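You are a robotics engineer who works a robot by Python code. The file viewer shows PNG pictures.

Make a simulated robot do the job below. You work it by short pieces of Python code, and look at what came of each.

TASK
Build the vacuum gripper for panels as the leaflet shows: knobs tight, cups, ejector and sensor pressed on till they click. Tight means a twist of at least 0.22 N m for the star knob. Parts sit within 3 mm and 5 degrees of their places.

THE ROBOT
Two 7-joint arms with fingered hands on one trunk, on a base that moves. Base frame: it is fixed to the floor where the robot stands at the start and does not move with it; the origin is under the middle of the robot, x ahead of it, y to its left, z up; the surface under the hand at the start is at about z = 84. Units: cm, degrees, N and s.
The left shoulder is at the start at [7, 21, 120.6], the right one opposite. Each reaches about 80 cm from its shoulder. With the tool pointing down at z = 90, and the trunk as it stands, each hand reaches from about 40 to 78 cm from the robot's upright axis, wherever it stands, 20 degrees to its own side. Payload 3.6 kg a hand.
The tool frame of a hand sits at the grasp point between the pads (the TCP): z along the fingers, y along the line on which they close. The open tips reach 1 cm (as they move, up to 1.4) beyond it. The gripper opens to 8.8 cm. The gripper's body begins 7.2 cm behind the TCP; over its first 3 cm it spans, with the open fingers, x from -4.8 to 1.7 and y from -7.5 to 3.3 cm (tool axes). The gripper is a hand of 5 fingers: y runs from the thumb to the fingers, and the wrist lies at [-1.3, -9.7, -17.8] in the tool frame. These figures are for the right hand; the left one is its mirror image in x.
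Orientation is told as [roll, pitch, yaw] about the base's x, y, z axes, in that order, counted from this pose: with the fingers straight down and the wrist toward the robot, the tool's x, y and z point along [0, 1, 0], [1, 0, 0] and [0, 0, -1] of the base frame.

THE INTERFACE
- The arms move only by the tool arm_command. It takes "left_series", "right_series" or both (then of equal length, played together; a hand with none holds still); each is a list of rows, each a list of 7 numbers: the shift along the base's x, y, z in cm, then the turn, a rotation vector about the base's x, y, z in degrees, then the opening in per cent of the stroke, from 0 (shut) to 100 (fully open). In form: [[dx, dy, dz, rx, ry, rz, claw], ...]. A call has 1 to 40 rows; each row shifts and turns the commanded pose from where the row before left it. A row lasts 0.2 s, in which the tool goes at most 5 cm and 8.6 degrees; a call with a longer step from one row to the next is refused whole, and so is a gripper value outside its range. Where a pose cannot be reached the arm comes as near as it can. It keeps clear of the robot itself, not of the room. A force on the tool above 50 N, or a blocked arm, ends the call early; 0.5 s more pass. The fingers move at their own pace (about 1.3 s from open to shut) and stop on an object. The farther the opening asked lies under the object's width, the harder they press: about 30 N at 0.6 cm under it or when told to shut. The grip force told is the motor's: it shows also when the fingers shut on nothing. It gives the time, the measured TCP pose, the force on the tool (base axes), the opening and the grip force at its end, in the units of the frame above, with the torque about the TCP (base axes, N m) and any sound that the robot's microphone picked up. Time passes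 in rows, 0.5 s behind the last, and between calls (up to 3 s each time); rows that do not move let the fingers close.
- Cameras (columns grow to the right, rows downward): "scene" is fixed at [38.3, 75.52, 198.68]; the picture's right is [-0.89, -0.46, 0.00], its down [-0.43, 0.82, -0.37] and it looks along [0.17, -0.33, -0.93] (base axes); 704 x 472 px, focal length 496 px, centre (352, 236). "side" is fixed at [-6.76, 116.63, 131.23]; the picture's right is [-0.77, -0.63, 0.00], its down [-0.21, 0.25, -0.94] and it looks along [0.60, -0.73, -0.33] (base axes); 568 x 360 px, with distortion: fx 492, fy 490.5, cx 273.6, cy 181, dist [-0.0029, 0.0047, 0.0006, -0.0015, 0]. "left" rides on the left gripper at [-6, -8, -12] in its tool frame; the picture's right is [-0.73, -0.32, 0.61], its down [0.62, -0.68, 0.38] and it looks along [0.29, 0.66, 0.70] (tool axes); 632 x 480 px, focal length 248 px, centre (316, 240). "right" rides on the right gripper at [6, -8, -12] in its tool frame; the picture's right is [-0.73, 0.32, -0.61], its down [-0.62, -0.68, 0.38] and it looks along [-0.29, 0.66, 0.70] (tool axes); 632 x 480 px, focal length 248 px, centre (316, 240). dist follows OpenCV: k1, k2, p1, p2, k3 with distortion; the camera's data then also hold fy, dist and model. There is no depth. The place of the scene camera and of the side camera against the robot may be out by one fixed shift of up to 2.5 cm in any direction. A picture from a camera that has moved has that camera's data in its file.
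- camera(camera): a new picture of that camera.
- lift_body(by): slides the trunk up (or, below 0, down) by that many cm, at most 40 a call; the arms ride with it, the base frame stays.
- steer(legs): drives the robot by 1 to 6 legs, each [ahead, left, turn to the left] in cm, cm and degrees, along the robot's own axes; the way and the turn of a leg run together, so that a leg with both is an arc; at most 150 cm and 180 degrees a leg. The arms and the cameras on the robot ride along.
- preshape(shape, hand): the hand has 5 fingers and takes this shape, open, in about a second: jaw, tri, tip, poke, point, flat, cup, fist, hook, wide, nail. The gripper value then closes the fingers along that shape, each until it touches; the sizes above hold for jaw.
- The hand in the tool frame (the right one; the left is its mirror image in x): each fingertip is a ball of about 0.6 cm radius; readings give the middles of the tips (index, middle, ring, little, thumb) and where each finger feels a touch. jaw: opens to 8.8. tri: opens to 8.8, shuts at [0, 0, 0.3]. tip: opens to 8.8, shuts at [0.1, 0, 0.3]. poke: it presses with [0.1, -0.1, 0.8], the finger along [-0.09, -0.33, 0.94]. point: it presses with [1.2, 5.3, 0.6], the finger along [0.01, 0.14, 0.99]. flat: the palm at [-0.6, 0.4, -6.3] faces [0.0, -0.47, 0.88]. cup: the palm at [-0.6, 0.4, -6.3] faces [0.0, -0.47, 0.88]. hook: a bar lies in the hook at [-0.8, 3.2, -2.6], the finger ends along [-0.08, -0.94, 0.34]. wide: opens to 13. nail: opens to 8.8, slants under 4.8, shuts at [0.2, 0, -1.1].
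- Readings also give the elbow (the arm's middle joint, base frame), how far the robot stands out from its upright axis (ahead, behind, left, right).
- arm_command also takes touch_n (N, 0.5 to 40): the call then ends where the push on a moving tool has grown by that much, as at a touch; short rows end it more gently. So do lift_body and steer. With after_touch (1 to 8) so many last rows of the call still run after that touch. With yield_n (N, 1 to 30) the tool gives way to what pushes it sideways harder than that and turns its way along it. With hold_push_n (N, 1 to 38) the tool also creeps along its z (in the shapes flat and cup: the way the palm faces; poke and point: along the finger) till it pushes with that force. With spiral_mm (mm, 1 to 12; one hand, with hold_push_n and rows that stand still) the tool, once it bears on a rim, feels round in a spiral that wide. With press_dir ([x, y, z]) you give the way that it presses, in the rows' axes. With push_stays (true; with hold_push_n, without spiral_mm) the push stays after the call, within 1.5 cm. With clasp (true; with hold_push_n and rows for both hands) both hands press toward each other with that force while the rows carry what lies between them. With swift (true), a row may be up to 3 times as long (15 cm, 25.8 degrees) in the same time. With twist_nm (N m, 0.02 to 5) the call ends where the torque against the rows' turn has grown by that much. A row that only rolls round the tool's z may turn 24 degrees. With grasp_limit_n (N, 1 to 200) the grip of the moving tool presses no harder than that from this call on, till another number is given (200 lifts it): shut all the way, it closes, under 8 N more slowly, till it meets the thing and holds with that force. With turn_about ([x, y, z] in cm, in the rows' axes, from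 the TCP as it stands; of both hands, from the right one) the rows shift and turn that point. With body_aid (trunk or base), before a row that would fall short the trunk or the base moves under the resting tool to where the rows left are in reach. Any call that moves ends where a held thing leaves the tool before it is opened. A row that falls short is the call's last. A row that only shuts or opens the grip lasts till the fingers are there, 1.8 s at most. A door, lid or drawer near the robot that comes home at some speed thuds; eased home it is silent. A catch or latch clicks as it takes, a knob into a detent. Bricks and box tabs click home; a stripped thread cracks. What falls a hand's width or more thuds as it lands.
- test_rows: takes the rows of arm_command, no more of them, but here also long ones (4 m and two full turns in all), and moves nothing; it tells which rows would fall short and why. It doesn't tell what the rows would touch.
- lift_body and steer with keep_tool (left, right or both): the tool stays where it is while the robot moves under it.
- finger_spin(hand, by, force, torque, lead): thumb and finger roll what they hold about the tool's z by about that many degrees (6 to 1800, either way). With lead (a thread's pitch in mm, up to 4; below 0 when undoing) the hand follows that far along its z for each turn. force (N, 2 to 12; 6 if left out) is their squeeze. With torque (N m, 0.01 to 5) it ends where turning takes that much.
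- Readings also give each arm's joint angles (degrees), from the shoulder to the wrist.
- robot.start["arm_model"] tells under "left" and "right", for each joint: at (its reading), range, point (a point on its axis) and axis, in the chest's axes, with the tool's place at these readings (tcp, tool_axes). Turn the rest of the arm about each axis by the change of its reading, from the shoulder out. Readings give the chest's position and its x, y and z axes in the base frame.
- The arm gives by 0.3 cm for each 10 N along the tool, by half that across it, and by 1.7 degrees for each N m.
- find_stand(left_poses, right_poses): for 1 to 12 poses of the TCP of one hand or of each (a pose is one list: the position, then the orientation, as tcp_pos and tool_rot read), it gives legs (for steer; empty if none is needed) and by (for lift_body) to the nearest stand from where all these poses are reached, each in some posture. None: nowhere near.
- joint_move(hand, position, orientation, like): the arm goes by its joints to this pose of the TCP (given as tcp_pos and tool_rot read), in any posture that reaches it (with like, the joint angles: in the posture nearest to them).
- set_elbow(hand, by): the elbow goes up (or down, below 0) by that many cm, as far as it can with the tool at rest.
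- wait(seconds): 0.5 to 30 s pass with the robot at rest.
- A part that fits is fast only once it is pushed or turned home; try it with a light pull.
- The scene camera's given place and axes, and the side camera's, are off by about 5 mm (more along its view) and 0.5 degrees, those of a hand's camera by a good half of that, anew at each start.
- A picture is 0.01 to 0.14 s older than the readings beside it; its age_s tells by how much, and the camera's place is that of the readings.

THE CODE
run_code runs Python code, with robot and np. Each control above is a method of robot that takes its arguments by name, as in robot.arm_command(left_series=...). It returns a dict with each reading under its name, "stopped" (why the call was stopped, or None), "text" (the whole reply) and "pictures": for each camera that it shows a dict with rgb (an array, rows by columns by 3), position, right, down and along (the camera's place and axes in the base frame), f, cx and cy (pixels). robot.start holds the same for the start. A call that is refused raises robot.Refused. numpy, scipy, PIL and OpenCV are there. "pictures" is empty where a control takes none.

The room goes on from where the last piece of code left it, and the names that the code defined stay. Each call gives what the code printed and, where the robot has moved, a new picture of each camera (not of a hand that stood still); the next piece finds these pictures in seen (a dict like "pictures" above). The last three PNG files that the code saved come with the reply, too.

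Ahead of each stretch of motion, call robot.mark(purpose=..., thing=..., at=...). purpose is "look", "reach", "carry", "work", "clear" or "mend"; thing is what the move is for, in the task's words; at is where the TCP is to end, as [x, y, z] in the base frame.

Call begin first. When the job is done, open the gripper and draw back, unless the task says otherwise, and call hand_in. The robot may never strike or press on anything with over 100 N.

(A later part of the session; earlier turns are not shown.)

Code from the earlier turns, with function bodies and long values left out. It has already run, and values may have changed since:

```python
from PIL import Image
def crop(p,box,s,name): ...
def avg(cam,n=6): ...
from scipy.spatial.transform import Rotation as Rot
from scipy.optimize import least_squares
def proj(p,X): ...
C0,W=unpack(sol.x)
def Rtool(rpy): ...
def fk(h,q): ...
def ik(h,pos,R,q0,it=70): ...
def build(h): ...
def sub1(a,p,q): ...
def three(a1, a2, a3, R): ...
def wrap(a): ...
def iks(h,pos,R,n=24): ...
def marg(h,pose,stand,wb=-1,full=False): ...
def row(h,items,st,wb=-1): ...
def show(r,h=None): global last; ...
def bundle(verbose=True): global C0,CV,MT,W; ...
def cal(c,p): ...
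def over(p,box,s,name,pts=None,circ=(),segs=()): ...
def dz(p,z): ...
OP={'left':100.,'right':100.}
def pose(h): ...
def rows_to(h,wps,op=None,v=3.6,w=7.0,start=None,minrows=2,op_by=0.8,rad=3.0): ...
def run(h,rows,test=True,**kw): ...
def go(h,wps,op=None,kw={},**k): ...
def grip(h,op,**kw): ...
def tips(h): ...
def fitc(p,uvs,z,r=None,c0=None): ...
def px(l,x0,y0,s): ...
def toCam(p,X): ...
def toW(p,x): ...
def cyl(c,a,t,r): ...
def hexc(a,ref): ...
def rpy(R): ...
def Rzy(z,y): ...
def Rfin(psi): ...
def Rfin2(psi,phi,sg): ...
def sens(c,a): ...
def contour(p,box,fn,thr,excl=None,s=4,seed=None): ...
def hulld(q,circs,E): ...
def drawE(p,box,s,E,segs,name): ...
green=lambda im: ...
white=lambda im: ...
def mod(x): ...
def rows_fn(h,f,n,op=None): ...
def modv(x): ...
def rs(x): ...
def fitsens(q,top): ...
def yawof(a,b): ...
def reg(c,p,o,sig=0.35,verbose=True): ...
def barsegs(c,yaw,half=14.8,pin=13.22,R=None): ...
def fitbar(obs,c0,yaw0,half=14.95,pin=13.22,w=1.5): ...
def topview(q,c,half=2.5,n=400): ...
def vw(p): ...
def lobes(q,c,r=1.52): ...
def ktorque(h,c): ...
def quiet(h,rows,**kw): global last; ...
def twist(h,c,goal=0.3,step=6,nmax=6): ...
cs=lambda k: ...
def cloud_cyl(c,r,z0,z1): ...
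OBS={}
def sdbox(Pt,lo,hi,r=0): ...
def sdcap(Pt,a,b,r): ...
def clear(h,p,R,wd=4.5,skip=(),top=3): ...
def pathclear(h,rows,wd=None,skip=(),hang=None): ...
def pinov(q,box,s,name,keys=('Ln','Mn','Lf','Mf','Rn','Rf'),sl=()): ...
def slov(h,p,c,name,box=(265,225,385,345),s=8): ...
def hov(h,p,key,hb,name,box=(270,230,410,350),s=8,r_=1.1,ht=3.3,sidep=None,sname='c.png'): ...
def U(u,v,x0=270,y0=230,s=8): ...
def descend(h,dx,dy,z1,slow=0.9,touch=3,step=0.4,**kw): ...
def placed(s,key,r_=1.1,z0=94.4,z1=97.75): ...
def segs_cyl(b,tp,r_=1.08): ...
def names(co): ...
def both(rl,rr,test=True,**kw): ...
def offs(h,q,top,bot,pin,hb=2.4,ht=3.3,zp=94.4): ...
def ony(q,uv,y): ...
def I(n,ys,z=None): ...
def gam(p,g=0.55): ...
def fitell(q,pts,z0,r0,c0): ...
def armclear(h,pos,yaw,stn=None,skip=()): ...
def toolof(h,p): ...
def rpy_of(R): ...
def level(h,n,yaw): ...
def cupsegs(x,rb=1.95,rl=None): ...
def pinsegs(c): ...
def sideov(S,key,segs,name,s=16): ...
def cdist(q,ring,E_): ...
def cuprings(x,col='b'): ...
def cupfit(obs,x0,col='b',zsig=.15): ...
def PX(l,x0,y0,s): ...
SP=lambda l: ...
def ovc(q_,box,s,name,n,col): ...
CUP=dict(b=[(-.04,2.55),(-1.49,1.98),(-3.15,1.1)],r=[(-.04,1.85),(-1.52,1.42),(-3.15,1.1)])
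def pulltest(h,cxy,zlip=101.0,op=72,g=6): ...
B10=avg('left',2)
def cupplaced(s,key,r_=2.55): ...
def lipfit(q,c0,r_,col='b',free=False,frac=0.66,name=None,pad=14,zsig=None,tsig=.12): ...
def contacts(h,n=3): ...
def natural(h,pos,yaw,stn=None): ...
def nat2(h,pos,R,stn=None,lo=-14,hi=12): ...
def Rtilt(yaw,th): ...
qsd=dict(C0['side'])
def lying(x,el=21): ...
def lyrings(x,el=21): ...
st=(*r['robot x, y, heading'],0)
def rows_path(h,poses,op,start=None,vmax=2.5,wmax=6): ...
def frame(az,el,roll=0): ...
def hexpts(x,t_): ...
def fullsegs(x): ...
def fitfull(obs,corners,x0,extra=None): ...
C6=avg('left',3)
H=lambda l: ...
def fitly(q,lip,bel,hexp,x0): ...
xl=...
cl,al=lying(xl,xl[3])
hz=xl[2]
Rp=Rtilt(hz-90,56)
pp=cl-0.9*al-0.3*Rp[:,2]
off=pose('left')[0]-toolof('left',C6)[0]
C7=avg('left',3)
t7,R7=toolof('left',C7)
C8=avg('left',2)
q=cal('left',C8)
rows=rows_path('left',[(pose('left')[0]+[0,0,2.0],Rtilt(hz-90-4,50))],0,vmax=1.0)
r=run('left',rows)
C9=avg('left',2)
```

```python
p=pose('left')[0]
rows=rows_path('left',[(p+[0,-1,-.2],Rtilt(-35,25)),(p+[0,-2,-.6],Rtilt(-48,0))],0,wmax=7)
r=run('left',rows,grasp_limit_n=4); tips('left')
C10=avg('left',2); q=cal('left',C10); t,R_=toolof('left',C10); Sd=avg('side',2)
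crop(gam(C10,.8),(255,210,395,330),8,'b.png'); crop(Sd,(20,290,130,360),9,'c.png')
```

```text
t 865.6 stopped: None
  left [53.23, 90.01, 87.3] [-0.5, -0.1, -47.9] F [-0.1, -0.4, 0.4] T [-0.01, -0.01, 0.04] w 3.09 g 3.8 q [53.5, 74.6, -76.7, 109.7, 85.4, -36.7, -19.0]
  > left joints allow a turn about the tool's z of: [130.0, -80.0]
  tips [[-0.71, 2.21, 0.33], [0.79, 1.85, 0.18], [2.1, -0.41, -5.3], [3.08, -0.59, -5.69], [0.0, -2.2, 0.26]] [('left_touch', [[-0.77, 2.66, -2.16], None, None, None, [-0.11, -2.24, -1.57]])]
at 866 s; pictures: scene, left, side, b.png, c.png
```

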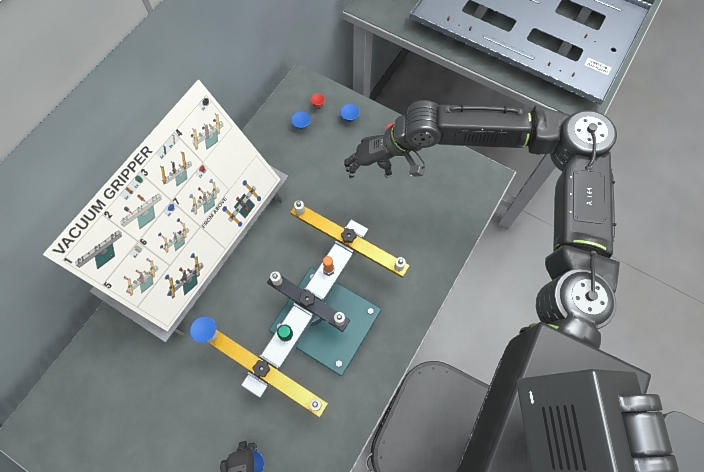

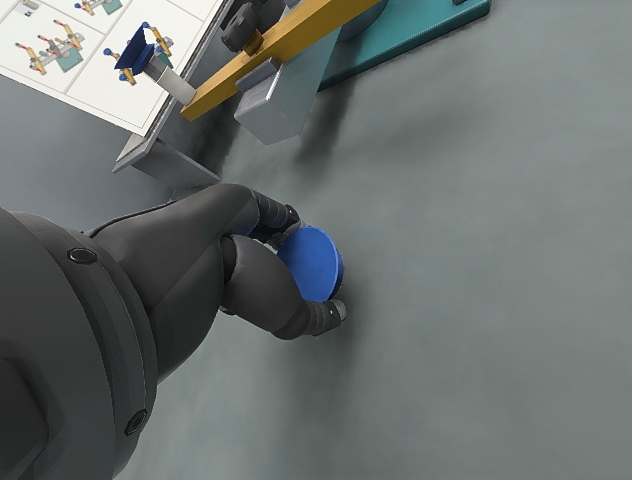

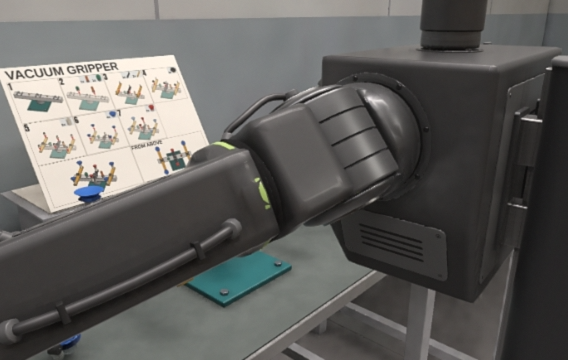

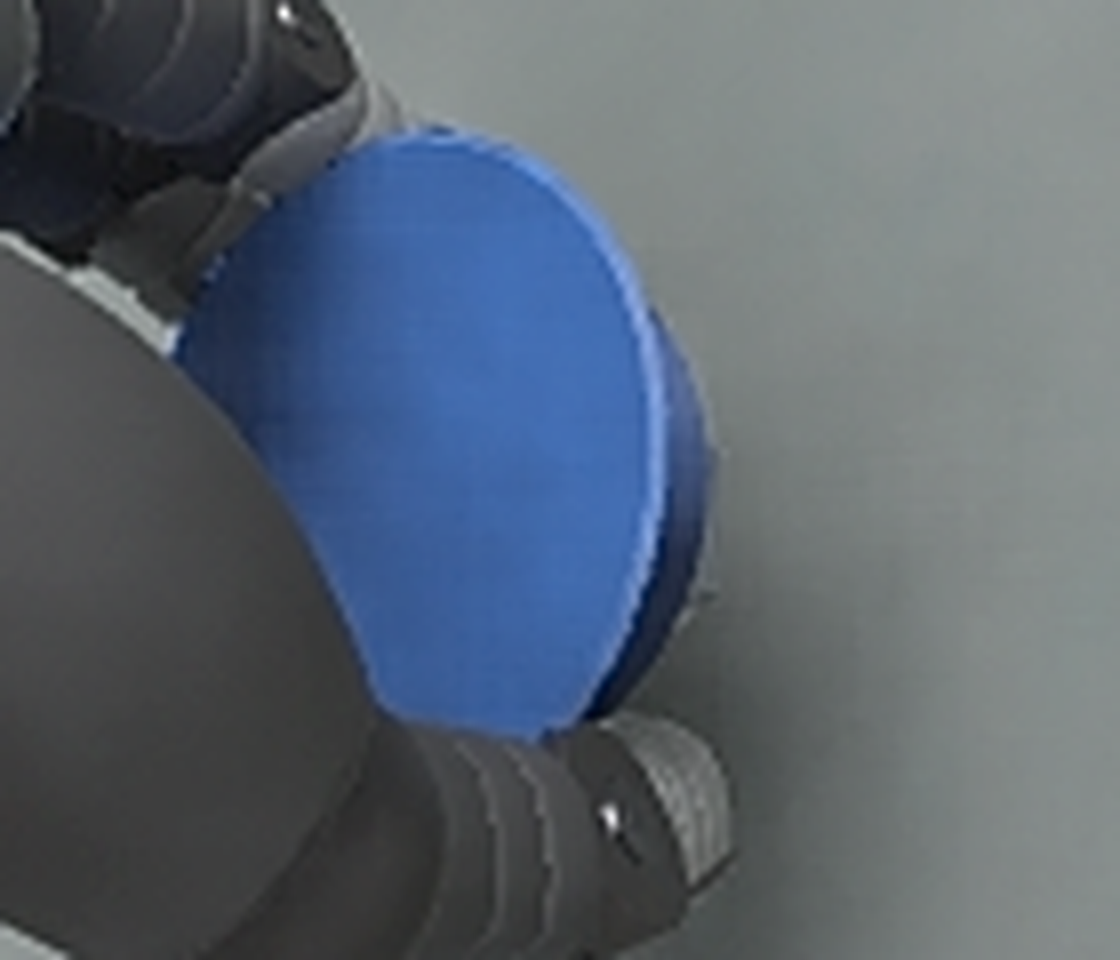

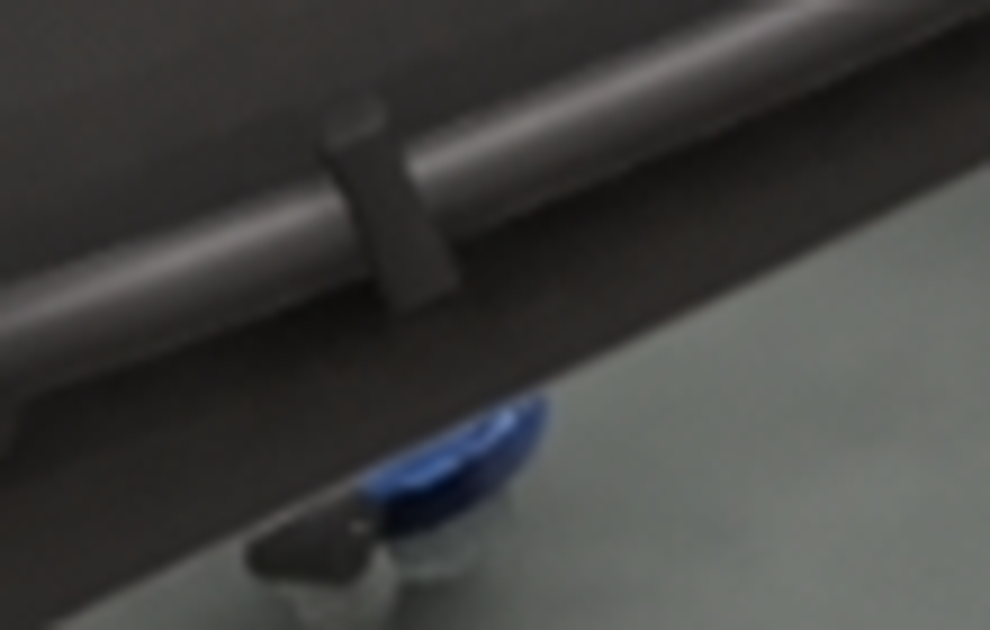

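```python
H=lambda l:PX(l,255,210,8)
obs=[(q,0,H([(172,355),(215,262),(275,198),(350,150),(430,126),(510,150),(590,215),(645,315),(667,420),(660,530),(630,630),(585,712)]),.4),(q,1,H([(660,315),(700,400),(714,470),(703,570),(660,660)]),.5),(q,2,H([(712,598)]),1.)]
x,b=cupfit(obs,np.r_[t+[0,0,1.9],0,0],zsig=.2); print(x[:3]-t,b-t)
over(gam(q,.8),(255,210,395,330),8,'a.png',segs=cuprings(x))
qsd['rgb']=Sd['rgb']; over(qsd,(20,290,130,360),9,'c.png',segs=cuprings(x))
```

```text
lip [53.17 89.81 89.15] tilt [-0.71 11.15] base [53.21 89.21 86.06] res [-0.7  0.6 -0.3 -0.4  1.9 -0.3 -0.7 -0.2  0.6  0.4  0.  -0.2 -0.5 -0.9  0.   0.3 -0.1  0.4  0.1 -0.1  1.3]
[ 0.01 -0.2   1.92] [ 0.05 -0.81 -1.17]
at 866 s; pictures: a.png, c.png
```

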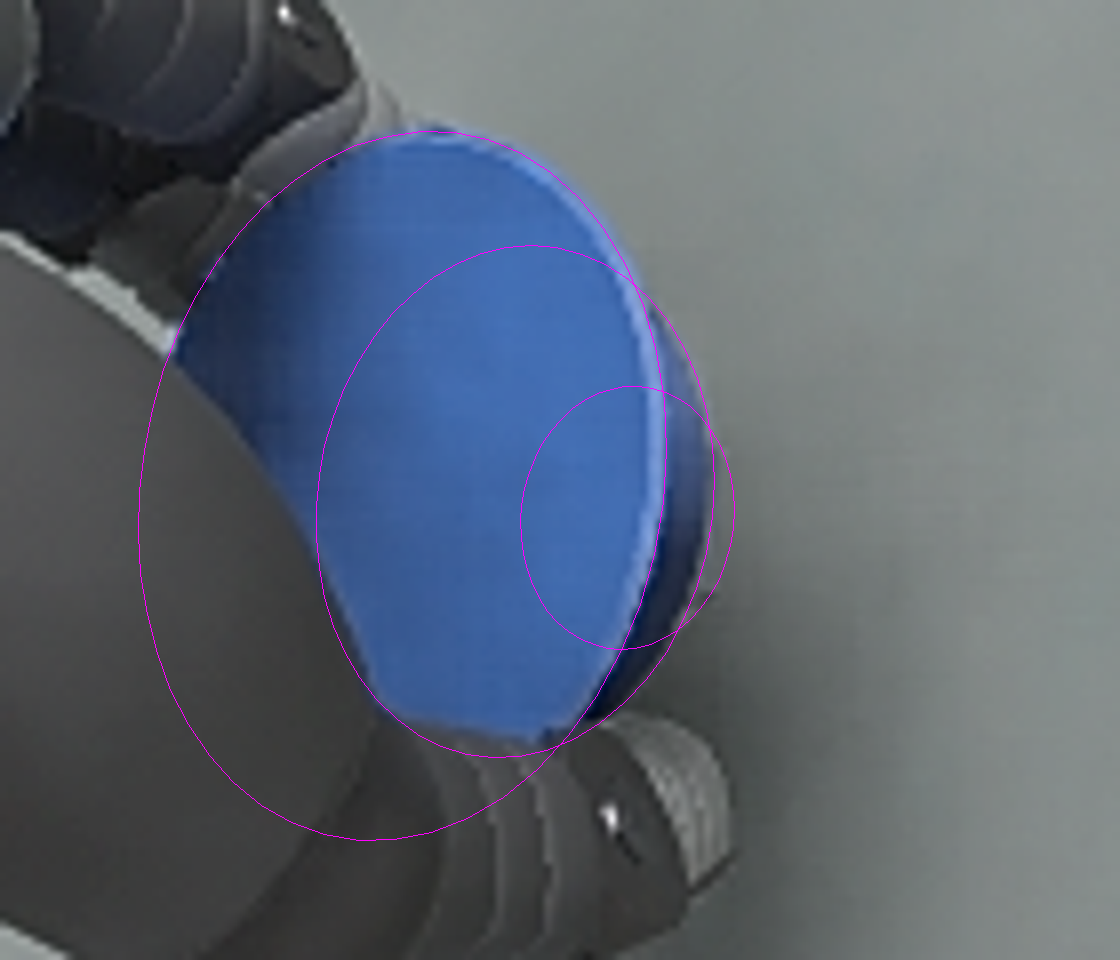

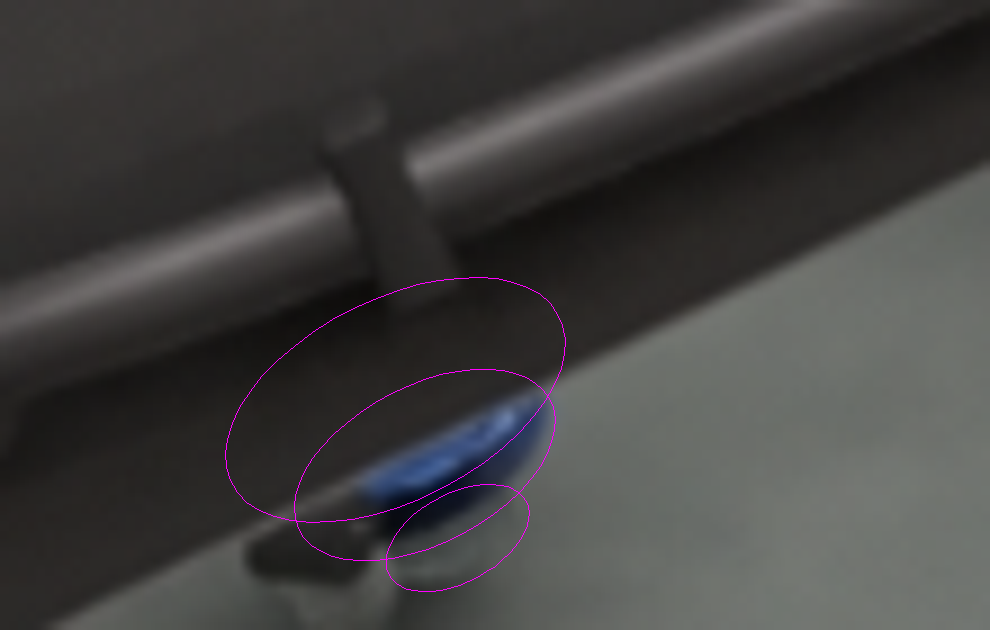

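```python
p,R_=pose('left'); Rl=Rot.from_rotvec([7.5,0,0],degrees=True).as_matrix()@R_
rows=rows_path('left',[(p+[0,0,-1.3],Rl)],0,vmax=.5)+[[0,0,-.12,0,0,0,0]]*7
r=run('left',rows,touch_n=2); tips('left')
C11=avg('left',1); crop(gam(C11,.8),(255,210,395,330),6,'a.png')
r=run('left',[[0,0,0,0,0,0,o] for o in (40,46,52,58,66,74)],test=False)
C12=avg('left',2); q=cal('left',C12); t,R_=toolof('left',C12)
x_,_=lipfit(q,np.r_[t[:2]+[0,-.45],87.15],2.55,name='b.png',free=True,zsig=.1); print(x_[:3]-t,t)
```

```text
t 868.5 stopped: None
  left [53.27, 89.95, 85.31] [4.8, 5.5, -47.8] F [0.2, 0.4, 0.9] T [0.02, -0.01, 0.0] w 3.08 g 4.5 q [53.3, 71.4, -78.2, 110.6, 70.4, -40.8, -8.9]
  > left joints allow a turn about the tool's z of: [130.0, -70.0]
  tips [[-0.82, 2.22, 0.27], [0.79, 1.85, 0.18], [2.1, -0.41, -5.3], [3.08, -0.59, -5.69], [0.06, -1.97, 0.15]] [('left_touch', [[-0.96, 2.7, -2.22], None, None, None, [-0.07, -2.38, -1.63]])]
t 871.9 stopped: None
  left [53.28, 89.92, 85.36] [4.8, 5.3, -47.8] F [1.6, 0.0, 2.9] T [-0.1, -0.07, 0.02] w 6.55 g 0.1 q [53.2, 71.5, -78.1, 110.6, 70.6, -40.6, -9.0]
  > left joints allow a turn about the tool's z of: [130.0, -70.0]
lip [53.29 89.46 86.99] tilt deg [-0.7  1. ] inl 43 / 59
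[ 0.09 -0.56  1.68] [53.2  90.03 85.31]
at 872 s; pictures: scene, left, side, a.png, b.png
```

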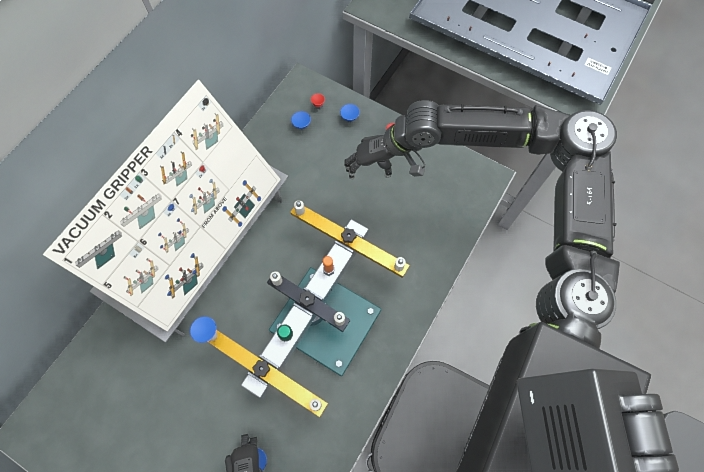

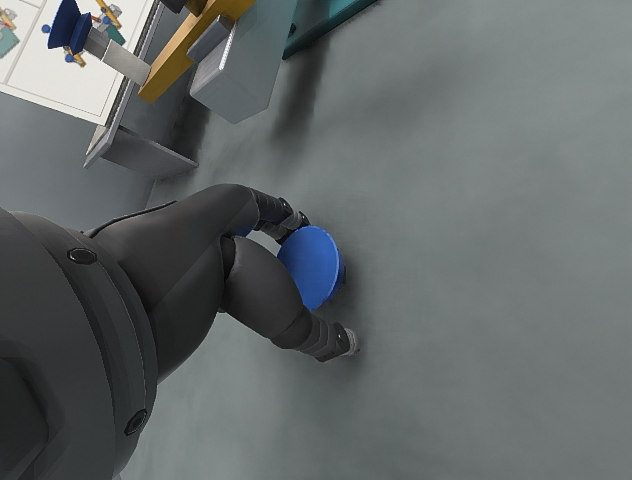

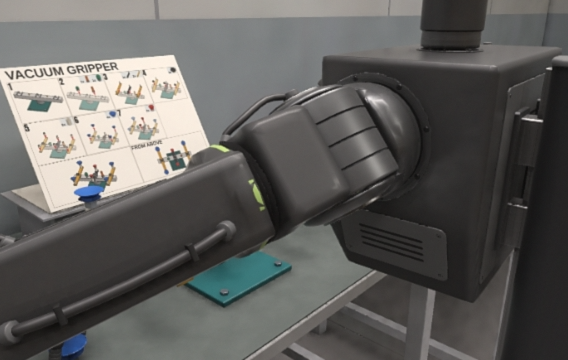

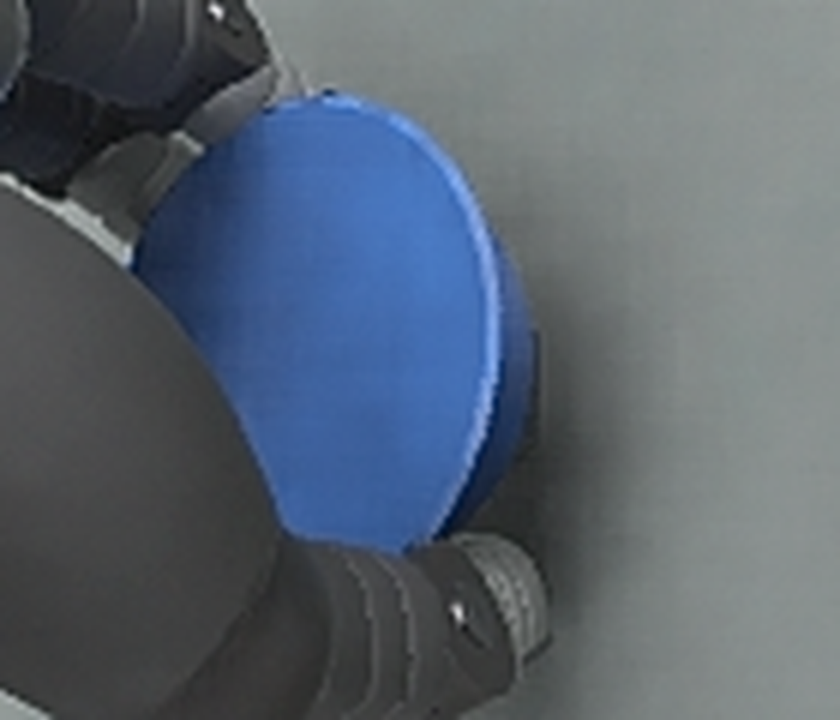

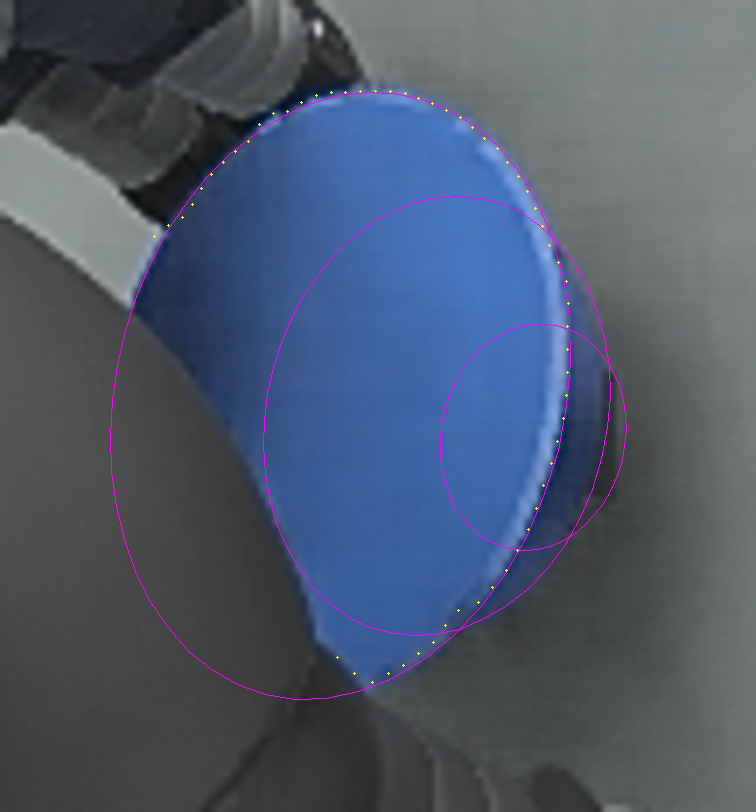

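```python
p,R_=pose('left'); x_,_=lipfit(q,np.r_[x_[:2],87.15],2.55); off=p-t
rows=rows_path('left',[(np.r_[x_[:2],86.7]+off,Rtilt(-50,0))],74,vmax=.5,wmax=3)
r=run('left',rows)
C13=avg('left',2); q=cal('left',C13); t,R_=toolof('left',C13); x_,_=lipfit(q,np.r_[x_[:2],87.15],2.55); d=x_[:3]-t; print(d)
assert np.linalg.norm(d[:2])<0.45
r=run('left',[[d[0],d[1],float(np.clip(d[2]-.42,-.2,.2)),0,0,0,64],[0,0,0,0,0,0,0]],test=False,grasp_limit_n=6); tips('left')
def inhand(h,name=None,col='b',dz=.8):
    p=avg(h,2); q=cal(h,p); t,R=toolof(h,p); x,E_=lipfit(q,t+[0,0,dz],CUP[col][0][1],col=col,free=True,zsig=.1,name=name); print('   rel',(x[:3]-t).round(2),'px',np.ravel(proj(q,x[:3])).round(1)); return p,q,t,x,E_
_=inhand('left','a.png')
r=run('left',[[0,0,.3,0,0,0,0],[0,0,.5,0,0,0,0],[0,0,.5,0,0,0,0]],test=False); tips('left')
_=inhand('left','b.png')
```

```text
lip [53.16 89.51 87.15] tilt deg [-0.  0.] inl 44 / 60
t 873.6 stopped: None
  left [53.24, 89.48, 86.62] [0.1, 0.4, -49.8] F [0.1, 1.0, -0.1] T [0.02, 0.0, -0.03] w 6.43 g 0.0 q [52.7, 73.3, -76.7, 109.1, 84.7, -36.8, -20.6]
  > left joints allow a turn about the tool's z of: [160.0, -80.0]
lip [53.2  89.54 87.15] tilt deg [-0.  0.] inl 57 / 72
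[ 0.11 -0.08  0.55]
t 875.6 stopped: None
  left [53.37, 89.41, 86.71] [0.1, 0.4, -49.8] F [-0.3, -0.1, -0.2] T [0.01, -0.02, 0.03] w 3.98 g 5.6 q [52.8, 73.2, -76.6, 109.1, 84.8, -37.2, -20.4]
  > left joints allow a turn about the tool's z of: [160.0, -80.0]
  tips [[-0.8, 2.57, 0.28], [0.82, 2.57, 0.37], [2.05, -0.61, -5.06], [3.0, -0.68, -5.45], [0.03, -2.69, 0.19]] [('left_touch', [[-0.86, 2.55, -0.43], [0.63, 2.26, 0.1], None, None, [-0.02, -2.31, -0.45]])]
lip [53.07 89.39 87.38] tilt deg [ 3.4 -3.4] inl 50 / 62
   rel [-0.11 -0.01  0.77] px [314.  278.2]
t 876.7 stopped: None
  left [53.34, 89.4, 87.87] [0.1, 0.3, -49.7] F [0.4, -0.2, -0.7] T [-0.01, -0.01, -0.01] w 3.97 g 6.2 q [53.7, 74.1, -75.7, 110.5, 85.3, -38.6, -19.8]
  > left joints allow a turn about the tool's z of: [130.0, -80.0]
  tips [[-0.8, 2.57, 0.28], [0.82, 2.57, 0.37], [2.12, -0.42, -5.48], [3.09, -0.48, -5.87], [0.03, -2.69, 0.19]] [('left_touch', [[-0.76, 2.5, -0.38], [0.52, 2.26, 0.1], None, None, [-0.02, -2.29, -0.51]])]
lip [53.12 89.48 88.82] tilt deg [ 3.8 -2.8] inl 50 / 62
   rel [-0.12  0.01  0.79] px [314.1 278.4]
at 877 s; pictures: scene, left, side, a.png, b.png
```

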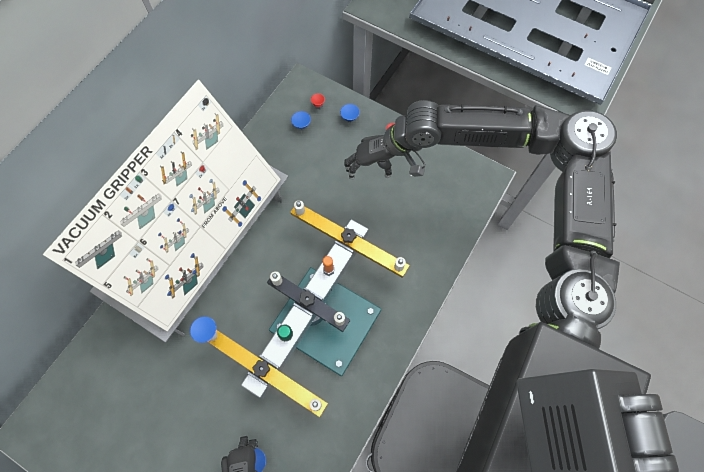

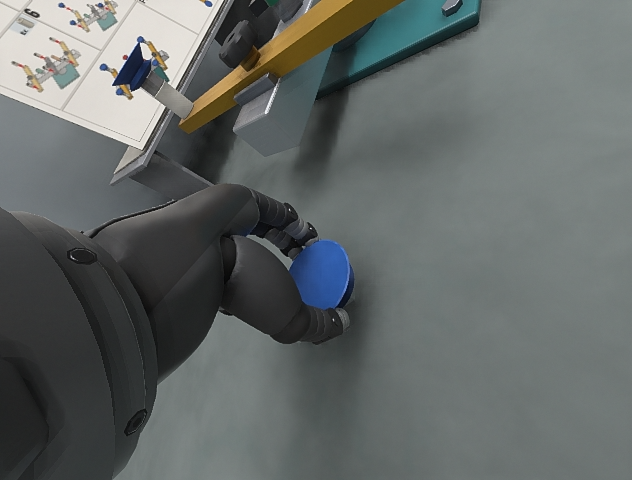

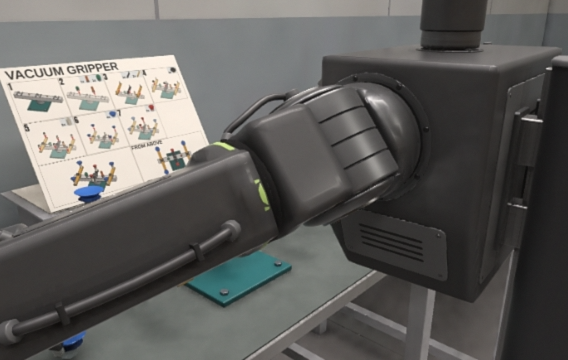

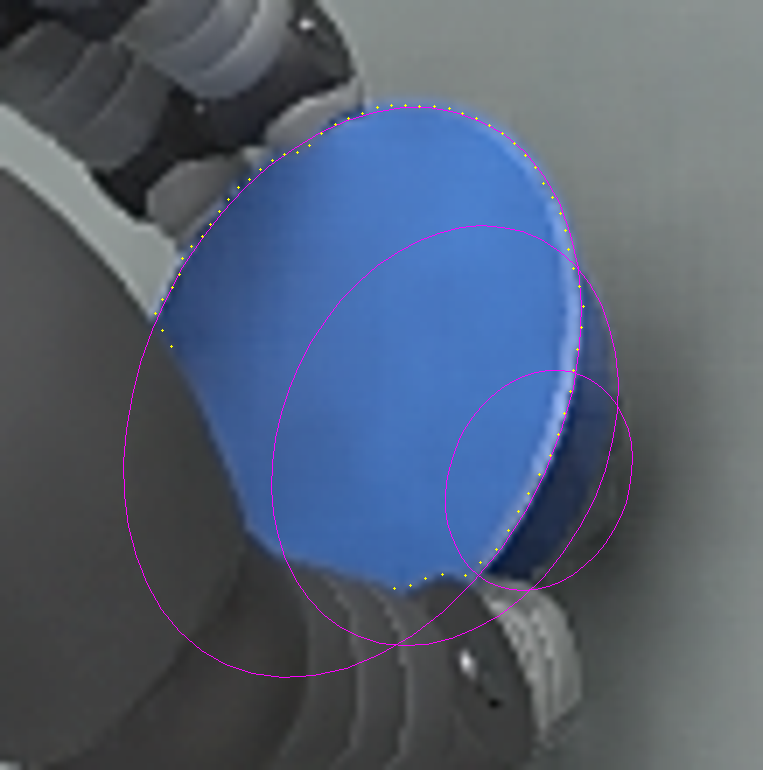

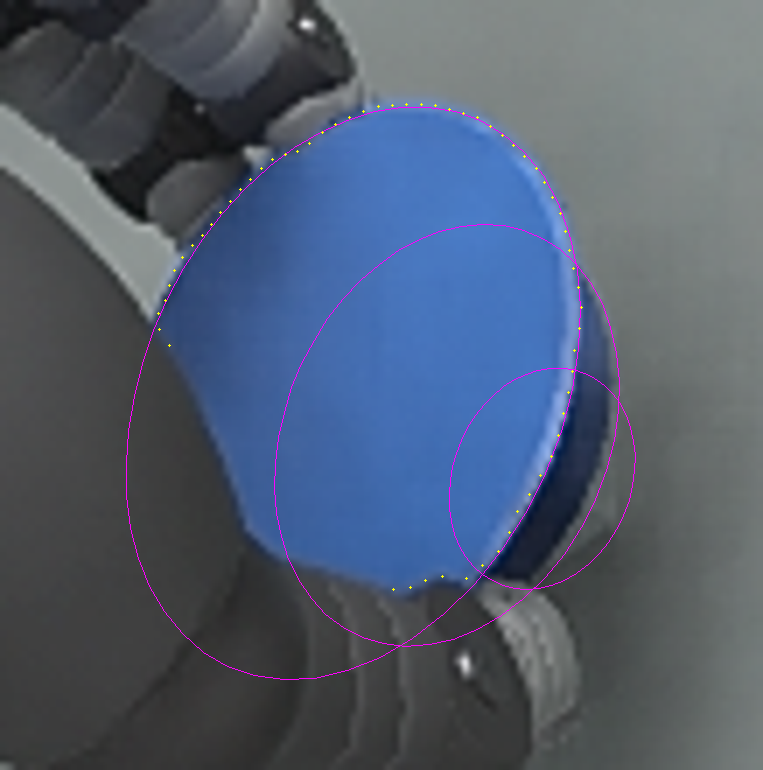

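```python
from scipy.ndimage import map_coordinates
def beledge(q,x,col='b'):
    im=q['rgb'].astype(np.float32); lum=im.mean(2)+8
    ch=((im[...,2]-im[...,0]) if col=='b' else (im[...,0]-im[...,2]))/lum
    R_=cuprings(x,col); ring=proj(q,R_[1])[:-1]; ring=np.vstack([ring,(ring+np.roll(ring,1,0))/2]); uc=ring.mean(0); out=[]
    for e in ring[cdist(q,R_[0],ring)>2.0]:
        dv=e-uc; dv/=np.linalg.norm(dv); s=np.arange(-4,5,.1); pts=e+s[:,None]*dv
        c_=map_coordinates(ch*lum,[pts[:,1]-.5,pts[:,0]-.5],order=1); ok=cdist(q,R_[0],pts)>1.0
        if ok.sum()<50: continue
        s,pts,c_=s[ok],pts[ok],c_[ok]; hi=c_[:8].mean(); lo=c_[-8:].mean()
        if hi-lo<14: continue
        out.append(pts[np.argmax(c_<(hi+lo)/2)])
    return np.array(out)
def cupauto(h,p,dz=.8,col='b',name=None,zsig=.08,bias=(0,0),extra=[]):
    q=cal(h,p); t,R=toolof(h,p); x,El=lipfit(q,t+[0,0,dz],CUP[col][0][1],col=col,free=True,zsig=zsig); Eb=beledge(q,x,col)
    def res(x):
        R_=cuprings(x,col); return np.r_[cdist(q,R_[0],El)/1.0,cdist(q,R_[1],Eb)/.6 if len(Eb) else [],(x[2]-t[2]-dz)/zsig]
    x=least_squares(res,x,loss='soft_l1').x
    tb=R[:2,:2]@np.radians(bias); x[3:5]-=tb
    a=np.array([x[3],x[4],1.]); a/=np.linalg.norm(a); b=x[:3]-3.15*a
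    print('  cup: lip-t',(x[:3]-t).round(2),'tilt',np.degrees(x[3:5]).round(1),'in tool',np.degrees(R[:2,:2].T@x[3:5]).round(1),'base',b.round(2),'nb',len(Eb))
    if name: drawE(gam(q,.75),(270,225,410,345) if h=='left' else (222,225,362,345),8,np.vstack([El,Eb]) if len(Eb) else El,cuprings(x,col)+extra,name)
    return q,t,x,b
_=cupauto('left',C13,dz=.55,name='a.png'); _=cupauto('left',B10,dz=.75); _=cupauto('left',C12,dz=1.8)
C14=avg('left',3); q,t,x,b=cupauto('left',C14,dz=.6,name='b.png')
```

```text
lip [53.25 89.51 87.1 ] tilt deg [-0.9 -0.6] inl 59 / 71
  cup: lip-t [ 0.17 -0.11  0.53] tilt [-0.9 -0.5] in tool [-1.  -0.2] base [53.31 89.53 83.98] nb 25
lip [ 72.99  72.08 101.02] tilt deg [1.3 0.6] inl 44 / 63
  cup: lip-t [ 0.22 -0.08  0.47] tilt [-0.5  0.6] in tool [ 0.3 -0.8] base [73.3  72.   97.59] nb 25
lip [53.24 89.53 87.08] tilt deg [-1.7 -1.9] inl 33 / 38
  cup: lip-t [ 0.08 -0.52  1.75] tilt [-1.5 -1. ] in tool [-1.8 -0.3] base [53.37 89.56 83.91] nb 26
lip [53.25 89.41 88.63] tilt deg [ 3.4 -2.2] inl 52 / 63
  cup: lip-t [ 0.07 -0.09  0.58] tilt [ 2.8 -2.4] in tool [0.6 3.6] base [53.16 89.52 85.47] nb 24
at 877 s; pictures: a.png, b.png
```

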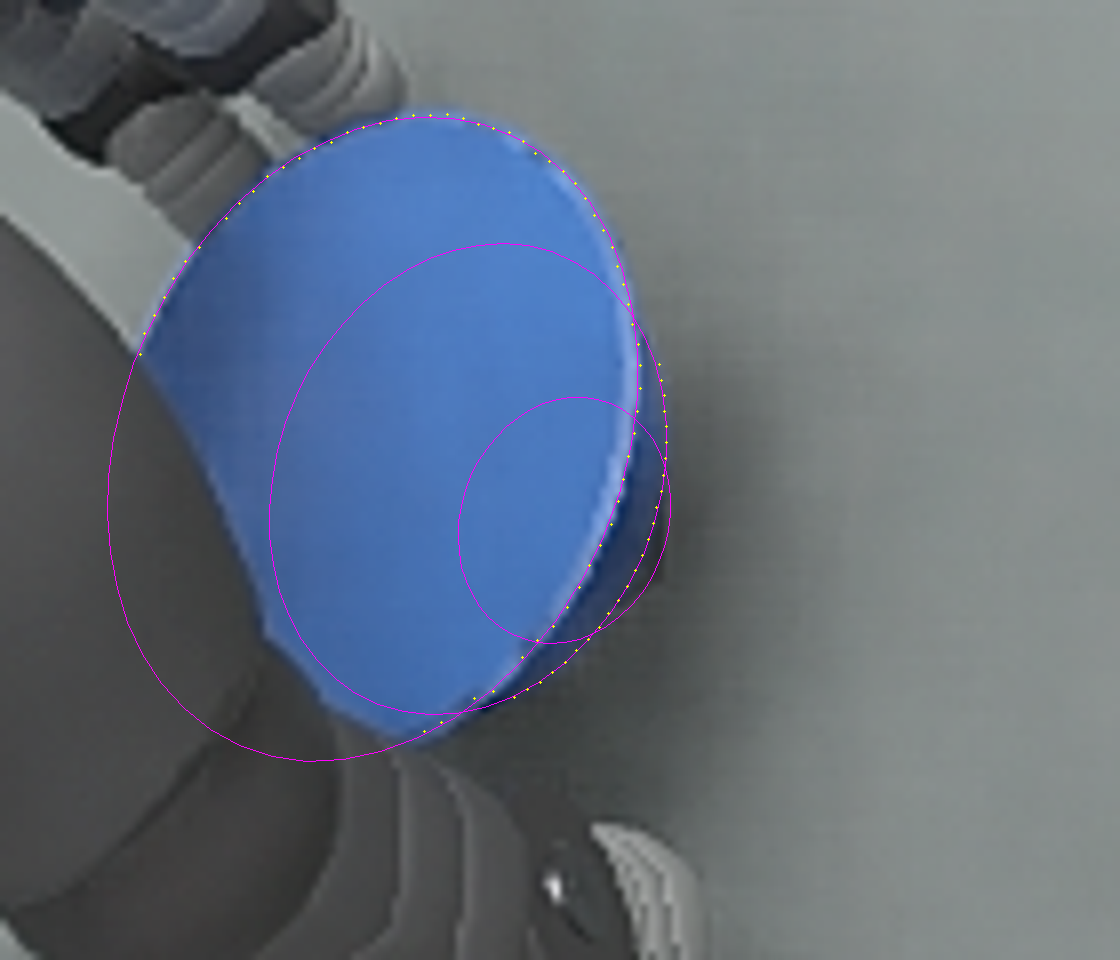

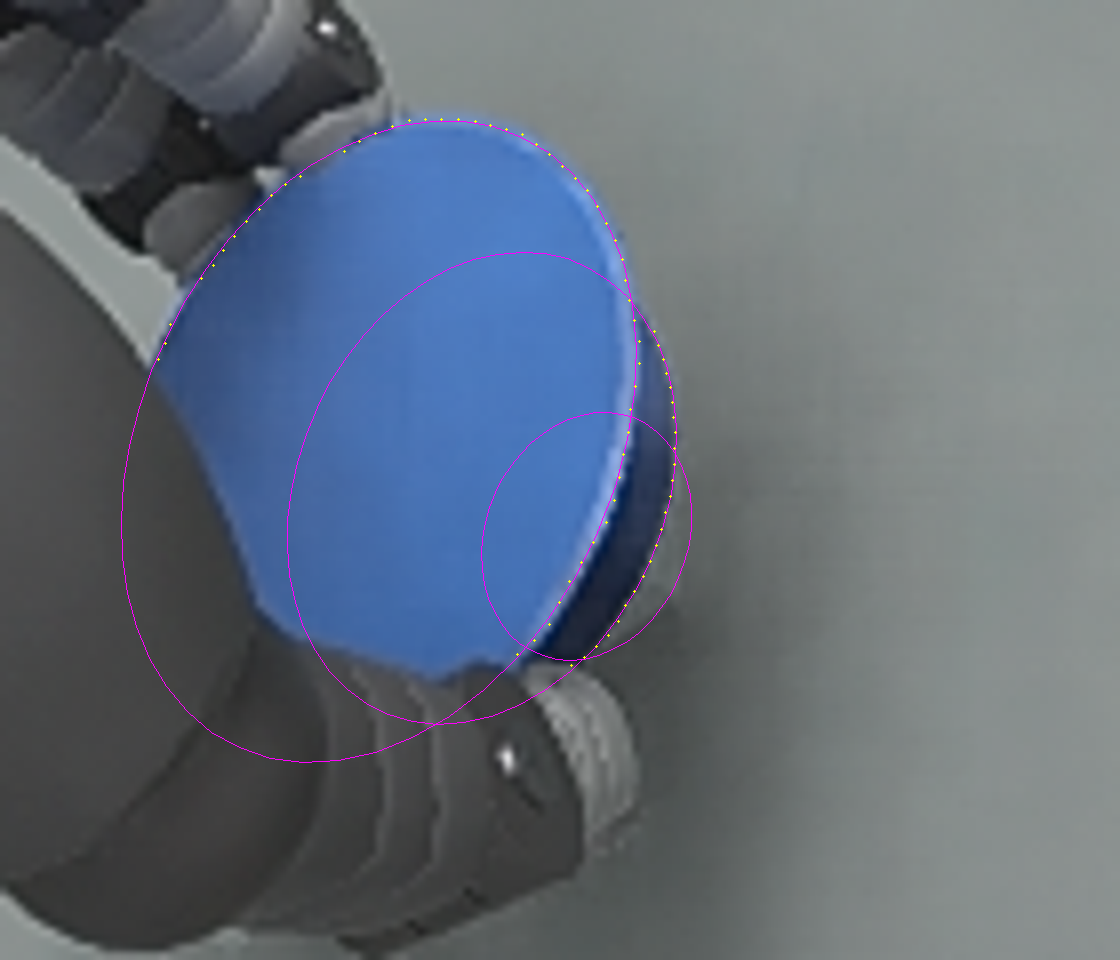

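```python
print(pose('left'),pose('right'),OP,st)
```

```text
(array([53.34, 89.4 , 87.87]), array([[ 0.76,  0.65, -0.  ],
       [ 0.65, -0.76,  0.01],
       [ 0.  , -0.01, -1.  ]])) (array([ 59.72,  25.44, 100.96]), array([[-0.43,  0.9 , -0.  ],
       [ 0.9 ,  0.43,  0.01],
       [ 0.01,  0.  , -1.  ]])) {'left': 0, 'right': 76.0} (7.76, 62.33, 0.3, 0)
at 877 s; pictures: none, as the robot has not moved
```

```python
p=avg('left',6)
q,t,x,b=cupauto('left',p,.58,name='a.png')
for yaw in (-60,-70,-80,-90,-100):
    e=level('left',[x[3],x[4],1],yaw)
    print(yaw,e.round(1),nat2('left',[46.68,73.97,101.7],Rtool(e)),nat2('left',[46.68,73.97,105],Rtool(e)), natural('left',[46.68,73.97,100.4],yaw))
S=avg('scene',3); Image.fromarray(S['rgb']).resize((1408,944),Image.BICUBIC).save('b.png')
print(OBS.keys())
```

```text
lip [53.26 89.41 88.62] tilt deg [ 3.3 -2.1] inl 52 / 64
  cup: lip-t [ 0.09 -0.1   0.55] tilt [ 2.7 -2.3] in tool [0.6 3.5] base [53.18 89.5  85.44] nb 25
-60 [  0.7  -3.2 -60. ] (8, array([ 64.,  64., -66., 136.,  76., -59.,  10.]), array([ 29., 109., 115.])) (8, array([ 75.,  64., -70., 136.,  82., -60.,  11.]), array([ 30., 110., 118.])) (9, array([ 64.,  61., -67., 134.,  75., -62.,  10.]), array([ 30., 109., 114.]))
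-70 [  0.7  -3.2 -70. ] (12, array([ 64.,  63., -65., 132.,  85., -59.,  -5.]), array([ 30., 109., 115.])) (12, array([ 74.,  64., -69., 132.,  91., -60.,  -4.]), array([ 30., 109., 117.])) (13, array([ 64.,  61., -66., 131.,  84., -62.,  -4.]), array([ 31., 109., 114.]))
-80 [  0.7  -3.2 -80. ] (16, array([ 65.,  61., -65., 128.,  94., -61., -19.]), array([ 30., 109., 115.])) (16, array([ 74.,  62., -69., 128., 100., -61., -18.]), array([ 31., 109., 117.])) (17, array([ 65.,  59., -66., 127.,  92., -64., -18.]), array([ 31., 108., 114.]))
-90 [  0.7  -3.2 -90. ] (20, array([ 78.,  61., -80., 124., 106., -58., -34.]), array([ 32., 109., 118.])) (20, array([ 88.,  61., -84., 124., 112., -58., -34.]), array([ 32., 109., 120.])) (20, array([ 82.,  60., -85., 123., 104., -58., -32.]), array([ 32., 108., 118.]))
-100 [   0.7   -3.2 -100. ] (24, array([ 103.,   58., -109.,  119.,  124.,  -51.,  -54.]), array([ 33., 108., 124.])) (24, array([ 111.,   57., -112.,  119.,  130.,  -52.,  -54.]), array([ 33., 107., 127.])) (24, array([  97.,   56., -103.,  119.,  117.,  -54.,  -49.]), array([ 34., 107., 122.]))
dict_keys(['barL', 'Lf', 'Ln', 'knobL', 'barM', 'Mf', 'Mn', 'knobM', 'barR', 'Rf', 'Rn', 'knobR', 'beam', 'ej', 'se', 'leaflet', 'wall', 'b1', 'b2', 'r1', 'r2'])
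at 877 s; pictures: a.png, b.png
```

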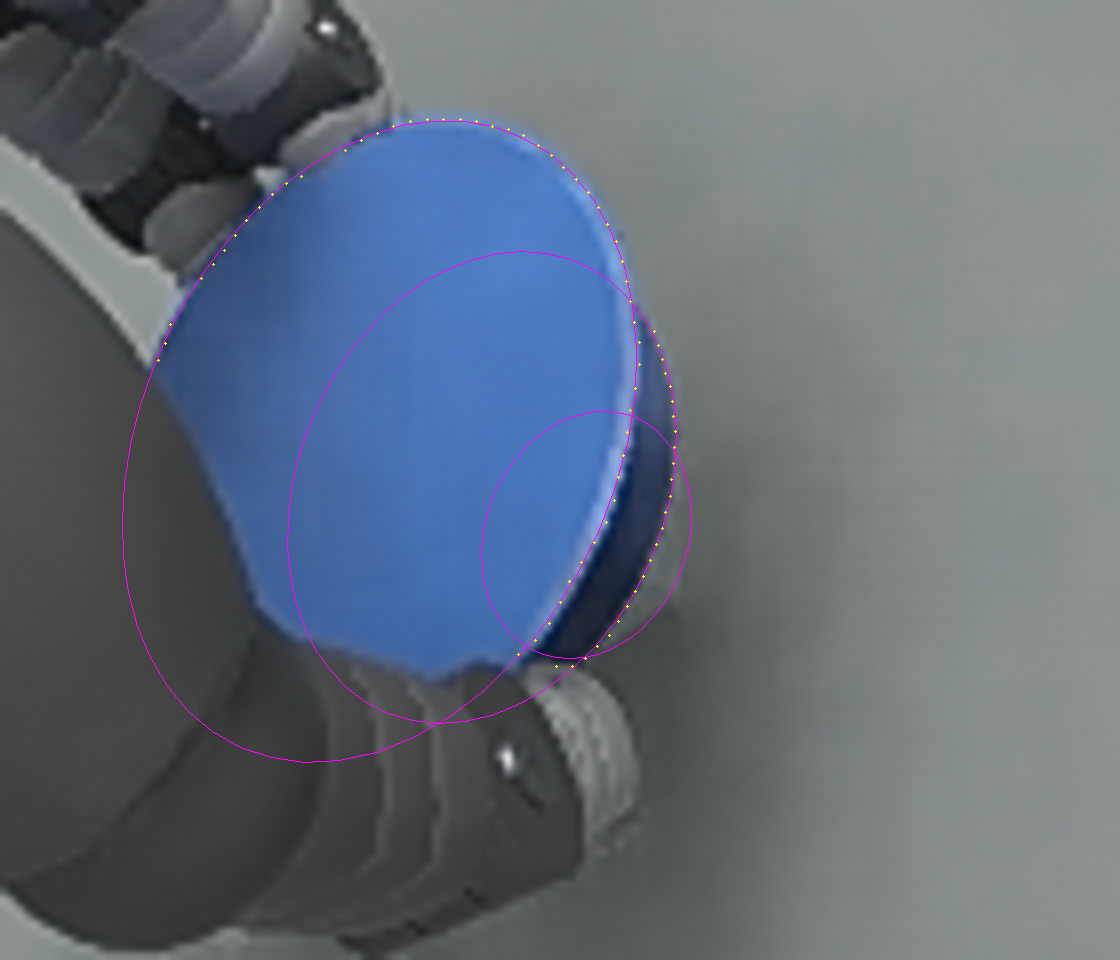

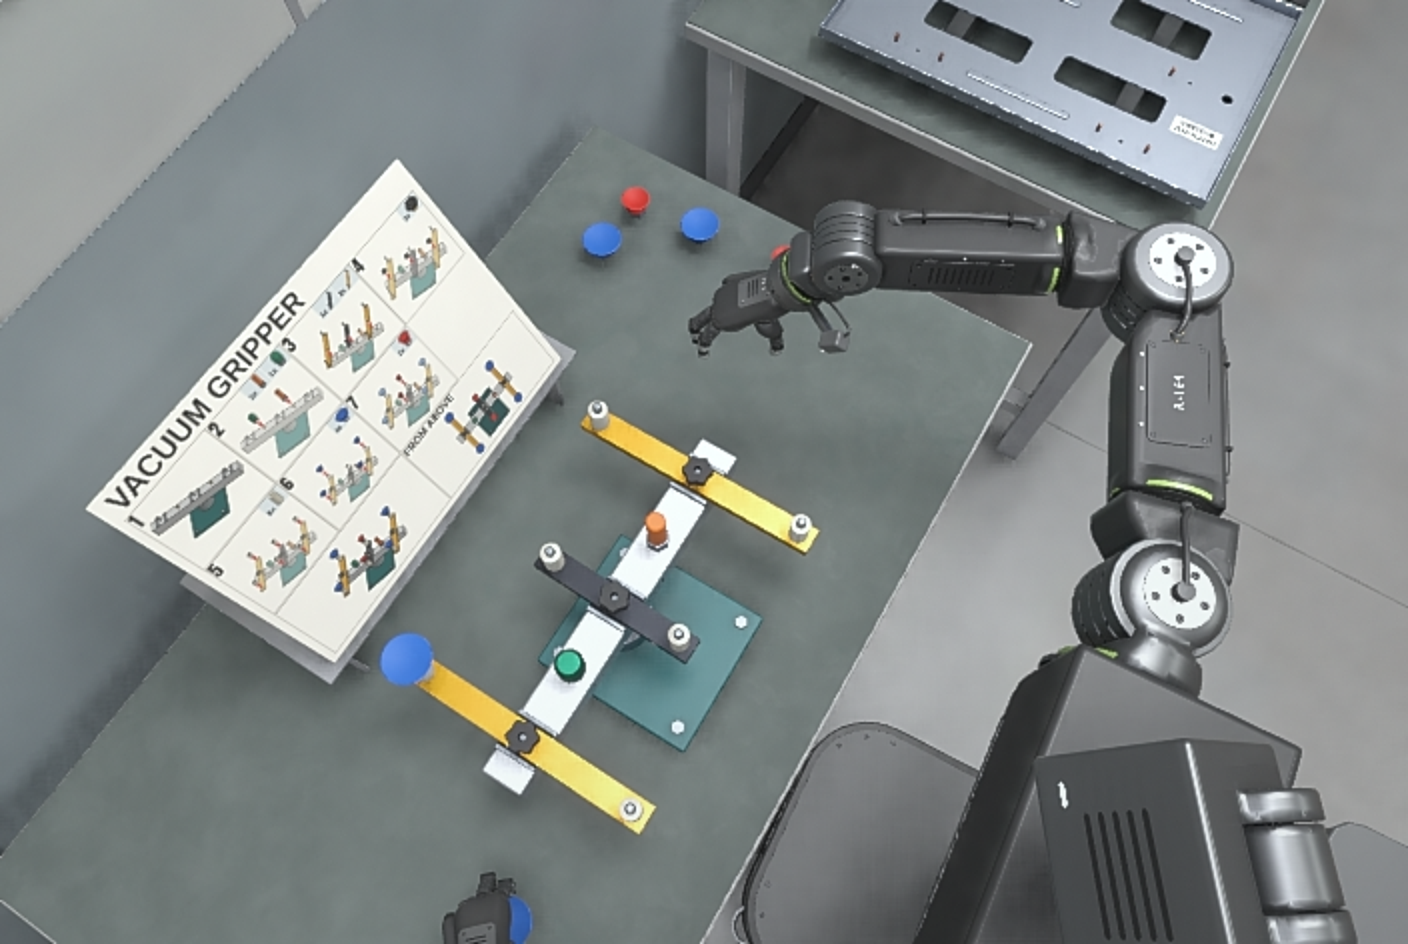

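```python
e=level('left',[x[3]+np.radians(.3),x[4],1],-80); print(e)
R=Rtool(e); tgt=np.r_[W['Ln'][:2],101.9]
rows=rows_to('left',[(53.0,88.5,95,-55),(49.5,80.5,103.4,e*np.array([1,1,0])+[0,0,-74]),(tgt[0]+.1,tgt[1]+.3,103.2,e),(*tgt,e)],v=2.6,w=5,rad=4)
print(len(rows),pathclear('left',rows,wd=4.2,hang=(2.7,1.2)))
robot.mark(purpose='carry',thing='blue cup',at=list(map(float,tgt)))
r=run('left',rows,touch_n=None) if False else run('left',rows)
p=avg('left',6)
q,t,x,b=cupauto('left',p,.55,name='a.png',extra=pinsegs(W['Ln']))
print(t)
```

```text
[  0.95  -3.37 -80.  ]
14 [(0.0, 'held-Ln'), (2.8, 'Ln'), (4.1, 'held-barL'), (6.3, 'barL')]
t 880.1 stopped: None
  left [46.76, 73.91, 102.1] [1.1, -3.7, -80.4] F [-0.5, -0.3, 0.2] T [0.02, 0.02, 0.01] w 3.95 g 6.2 q [70.3, 63.1, -69.9, 129.3, 96.2, -58.2, -19.5]
  > left joints allow a turn about the tool's z of: [150.0, -40.0]
lip [ 46.56  73.82 102.53] tilt deg [0.4 1.9] inl 52 / 66
  cup: lip-t [ 0.04 -0.26  0.44] tilt [-0.   2.6] in tool [ 0.4 -2.5] base [46.63 73.56 99.28] nb 18
[ 46.59  73.96 101.99]
at 880 s; pictures: scene, left, side, a.png
```

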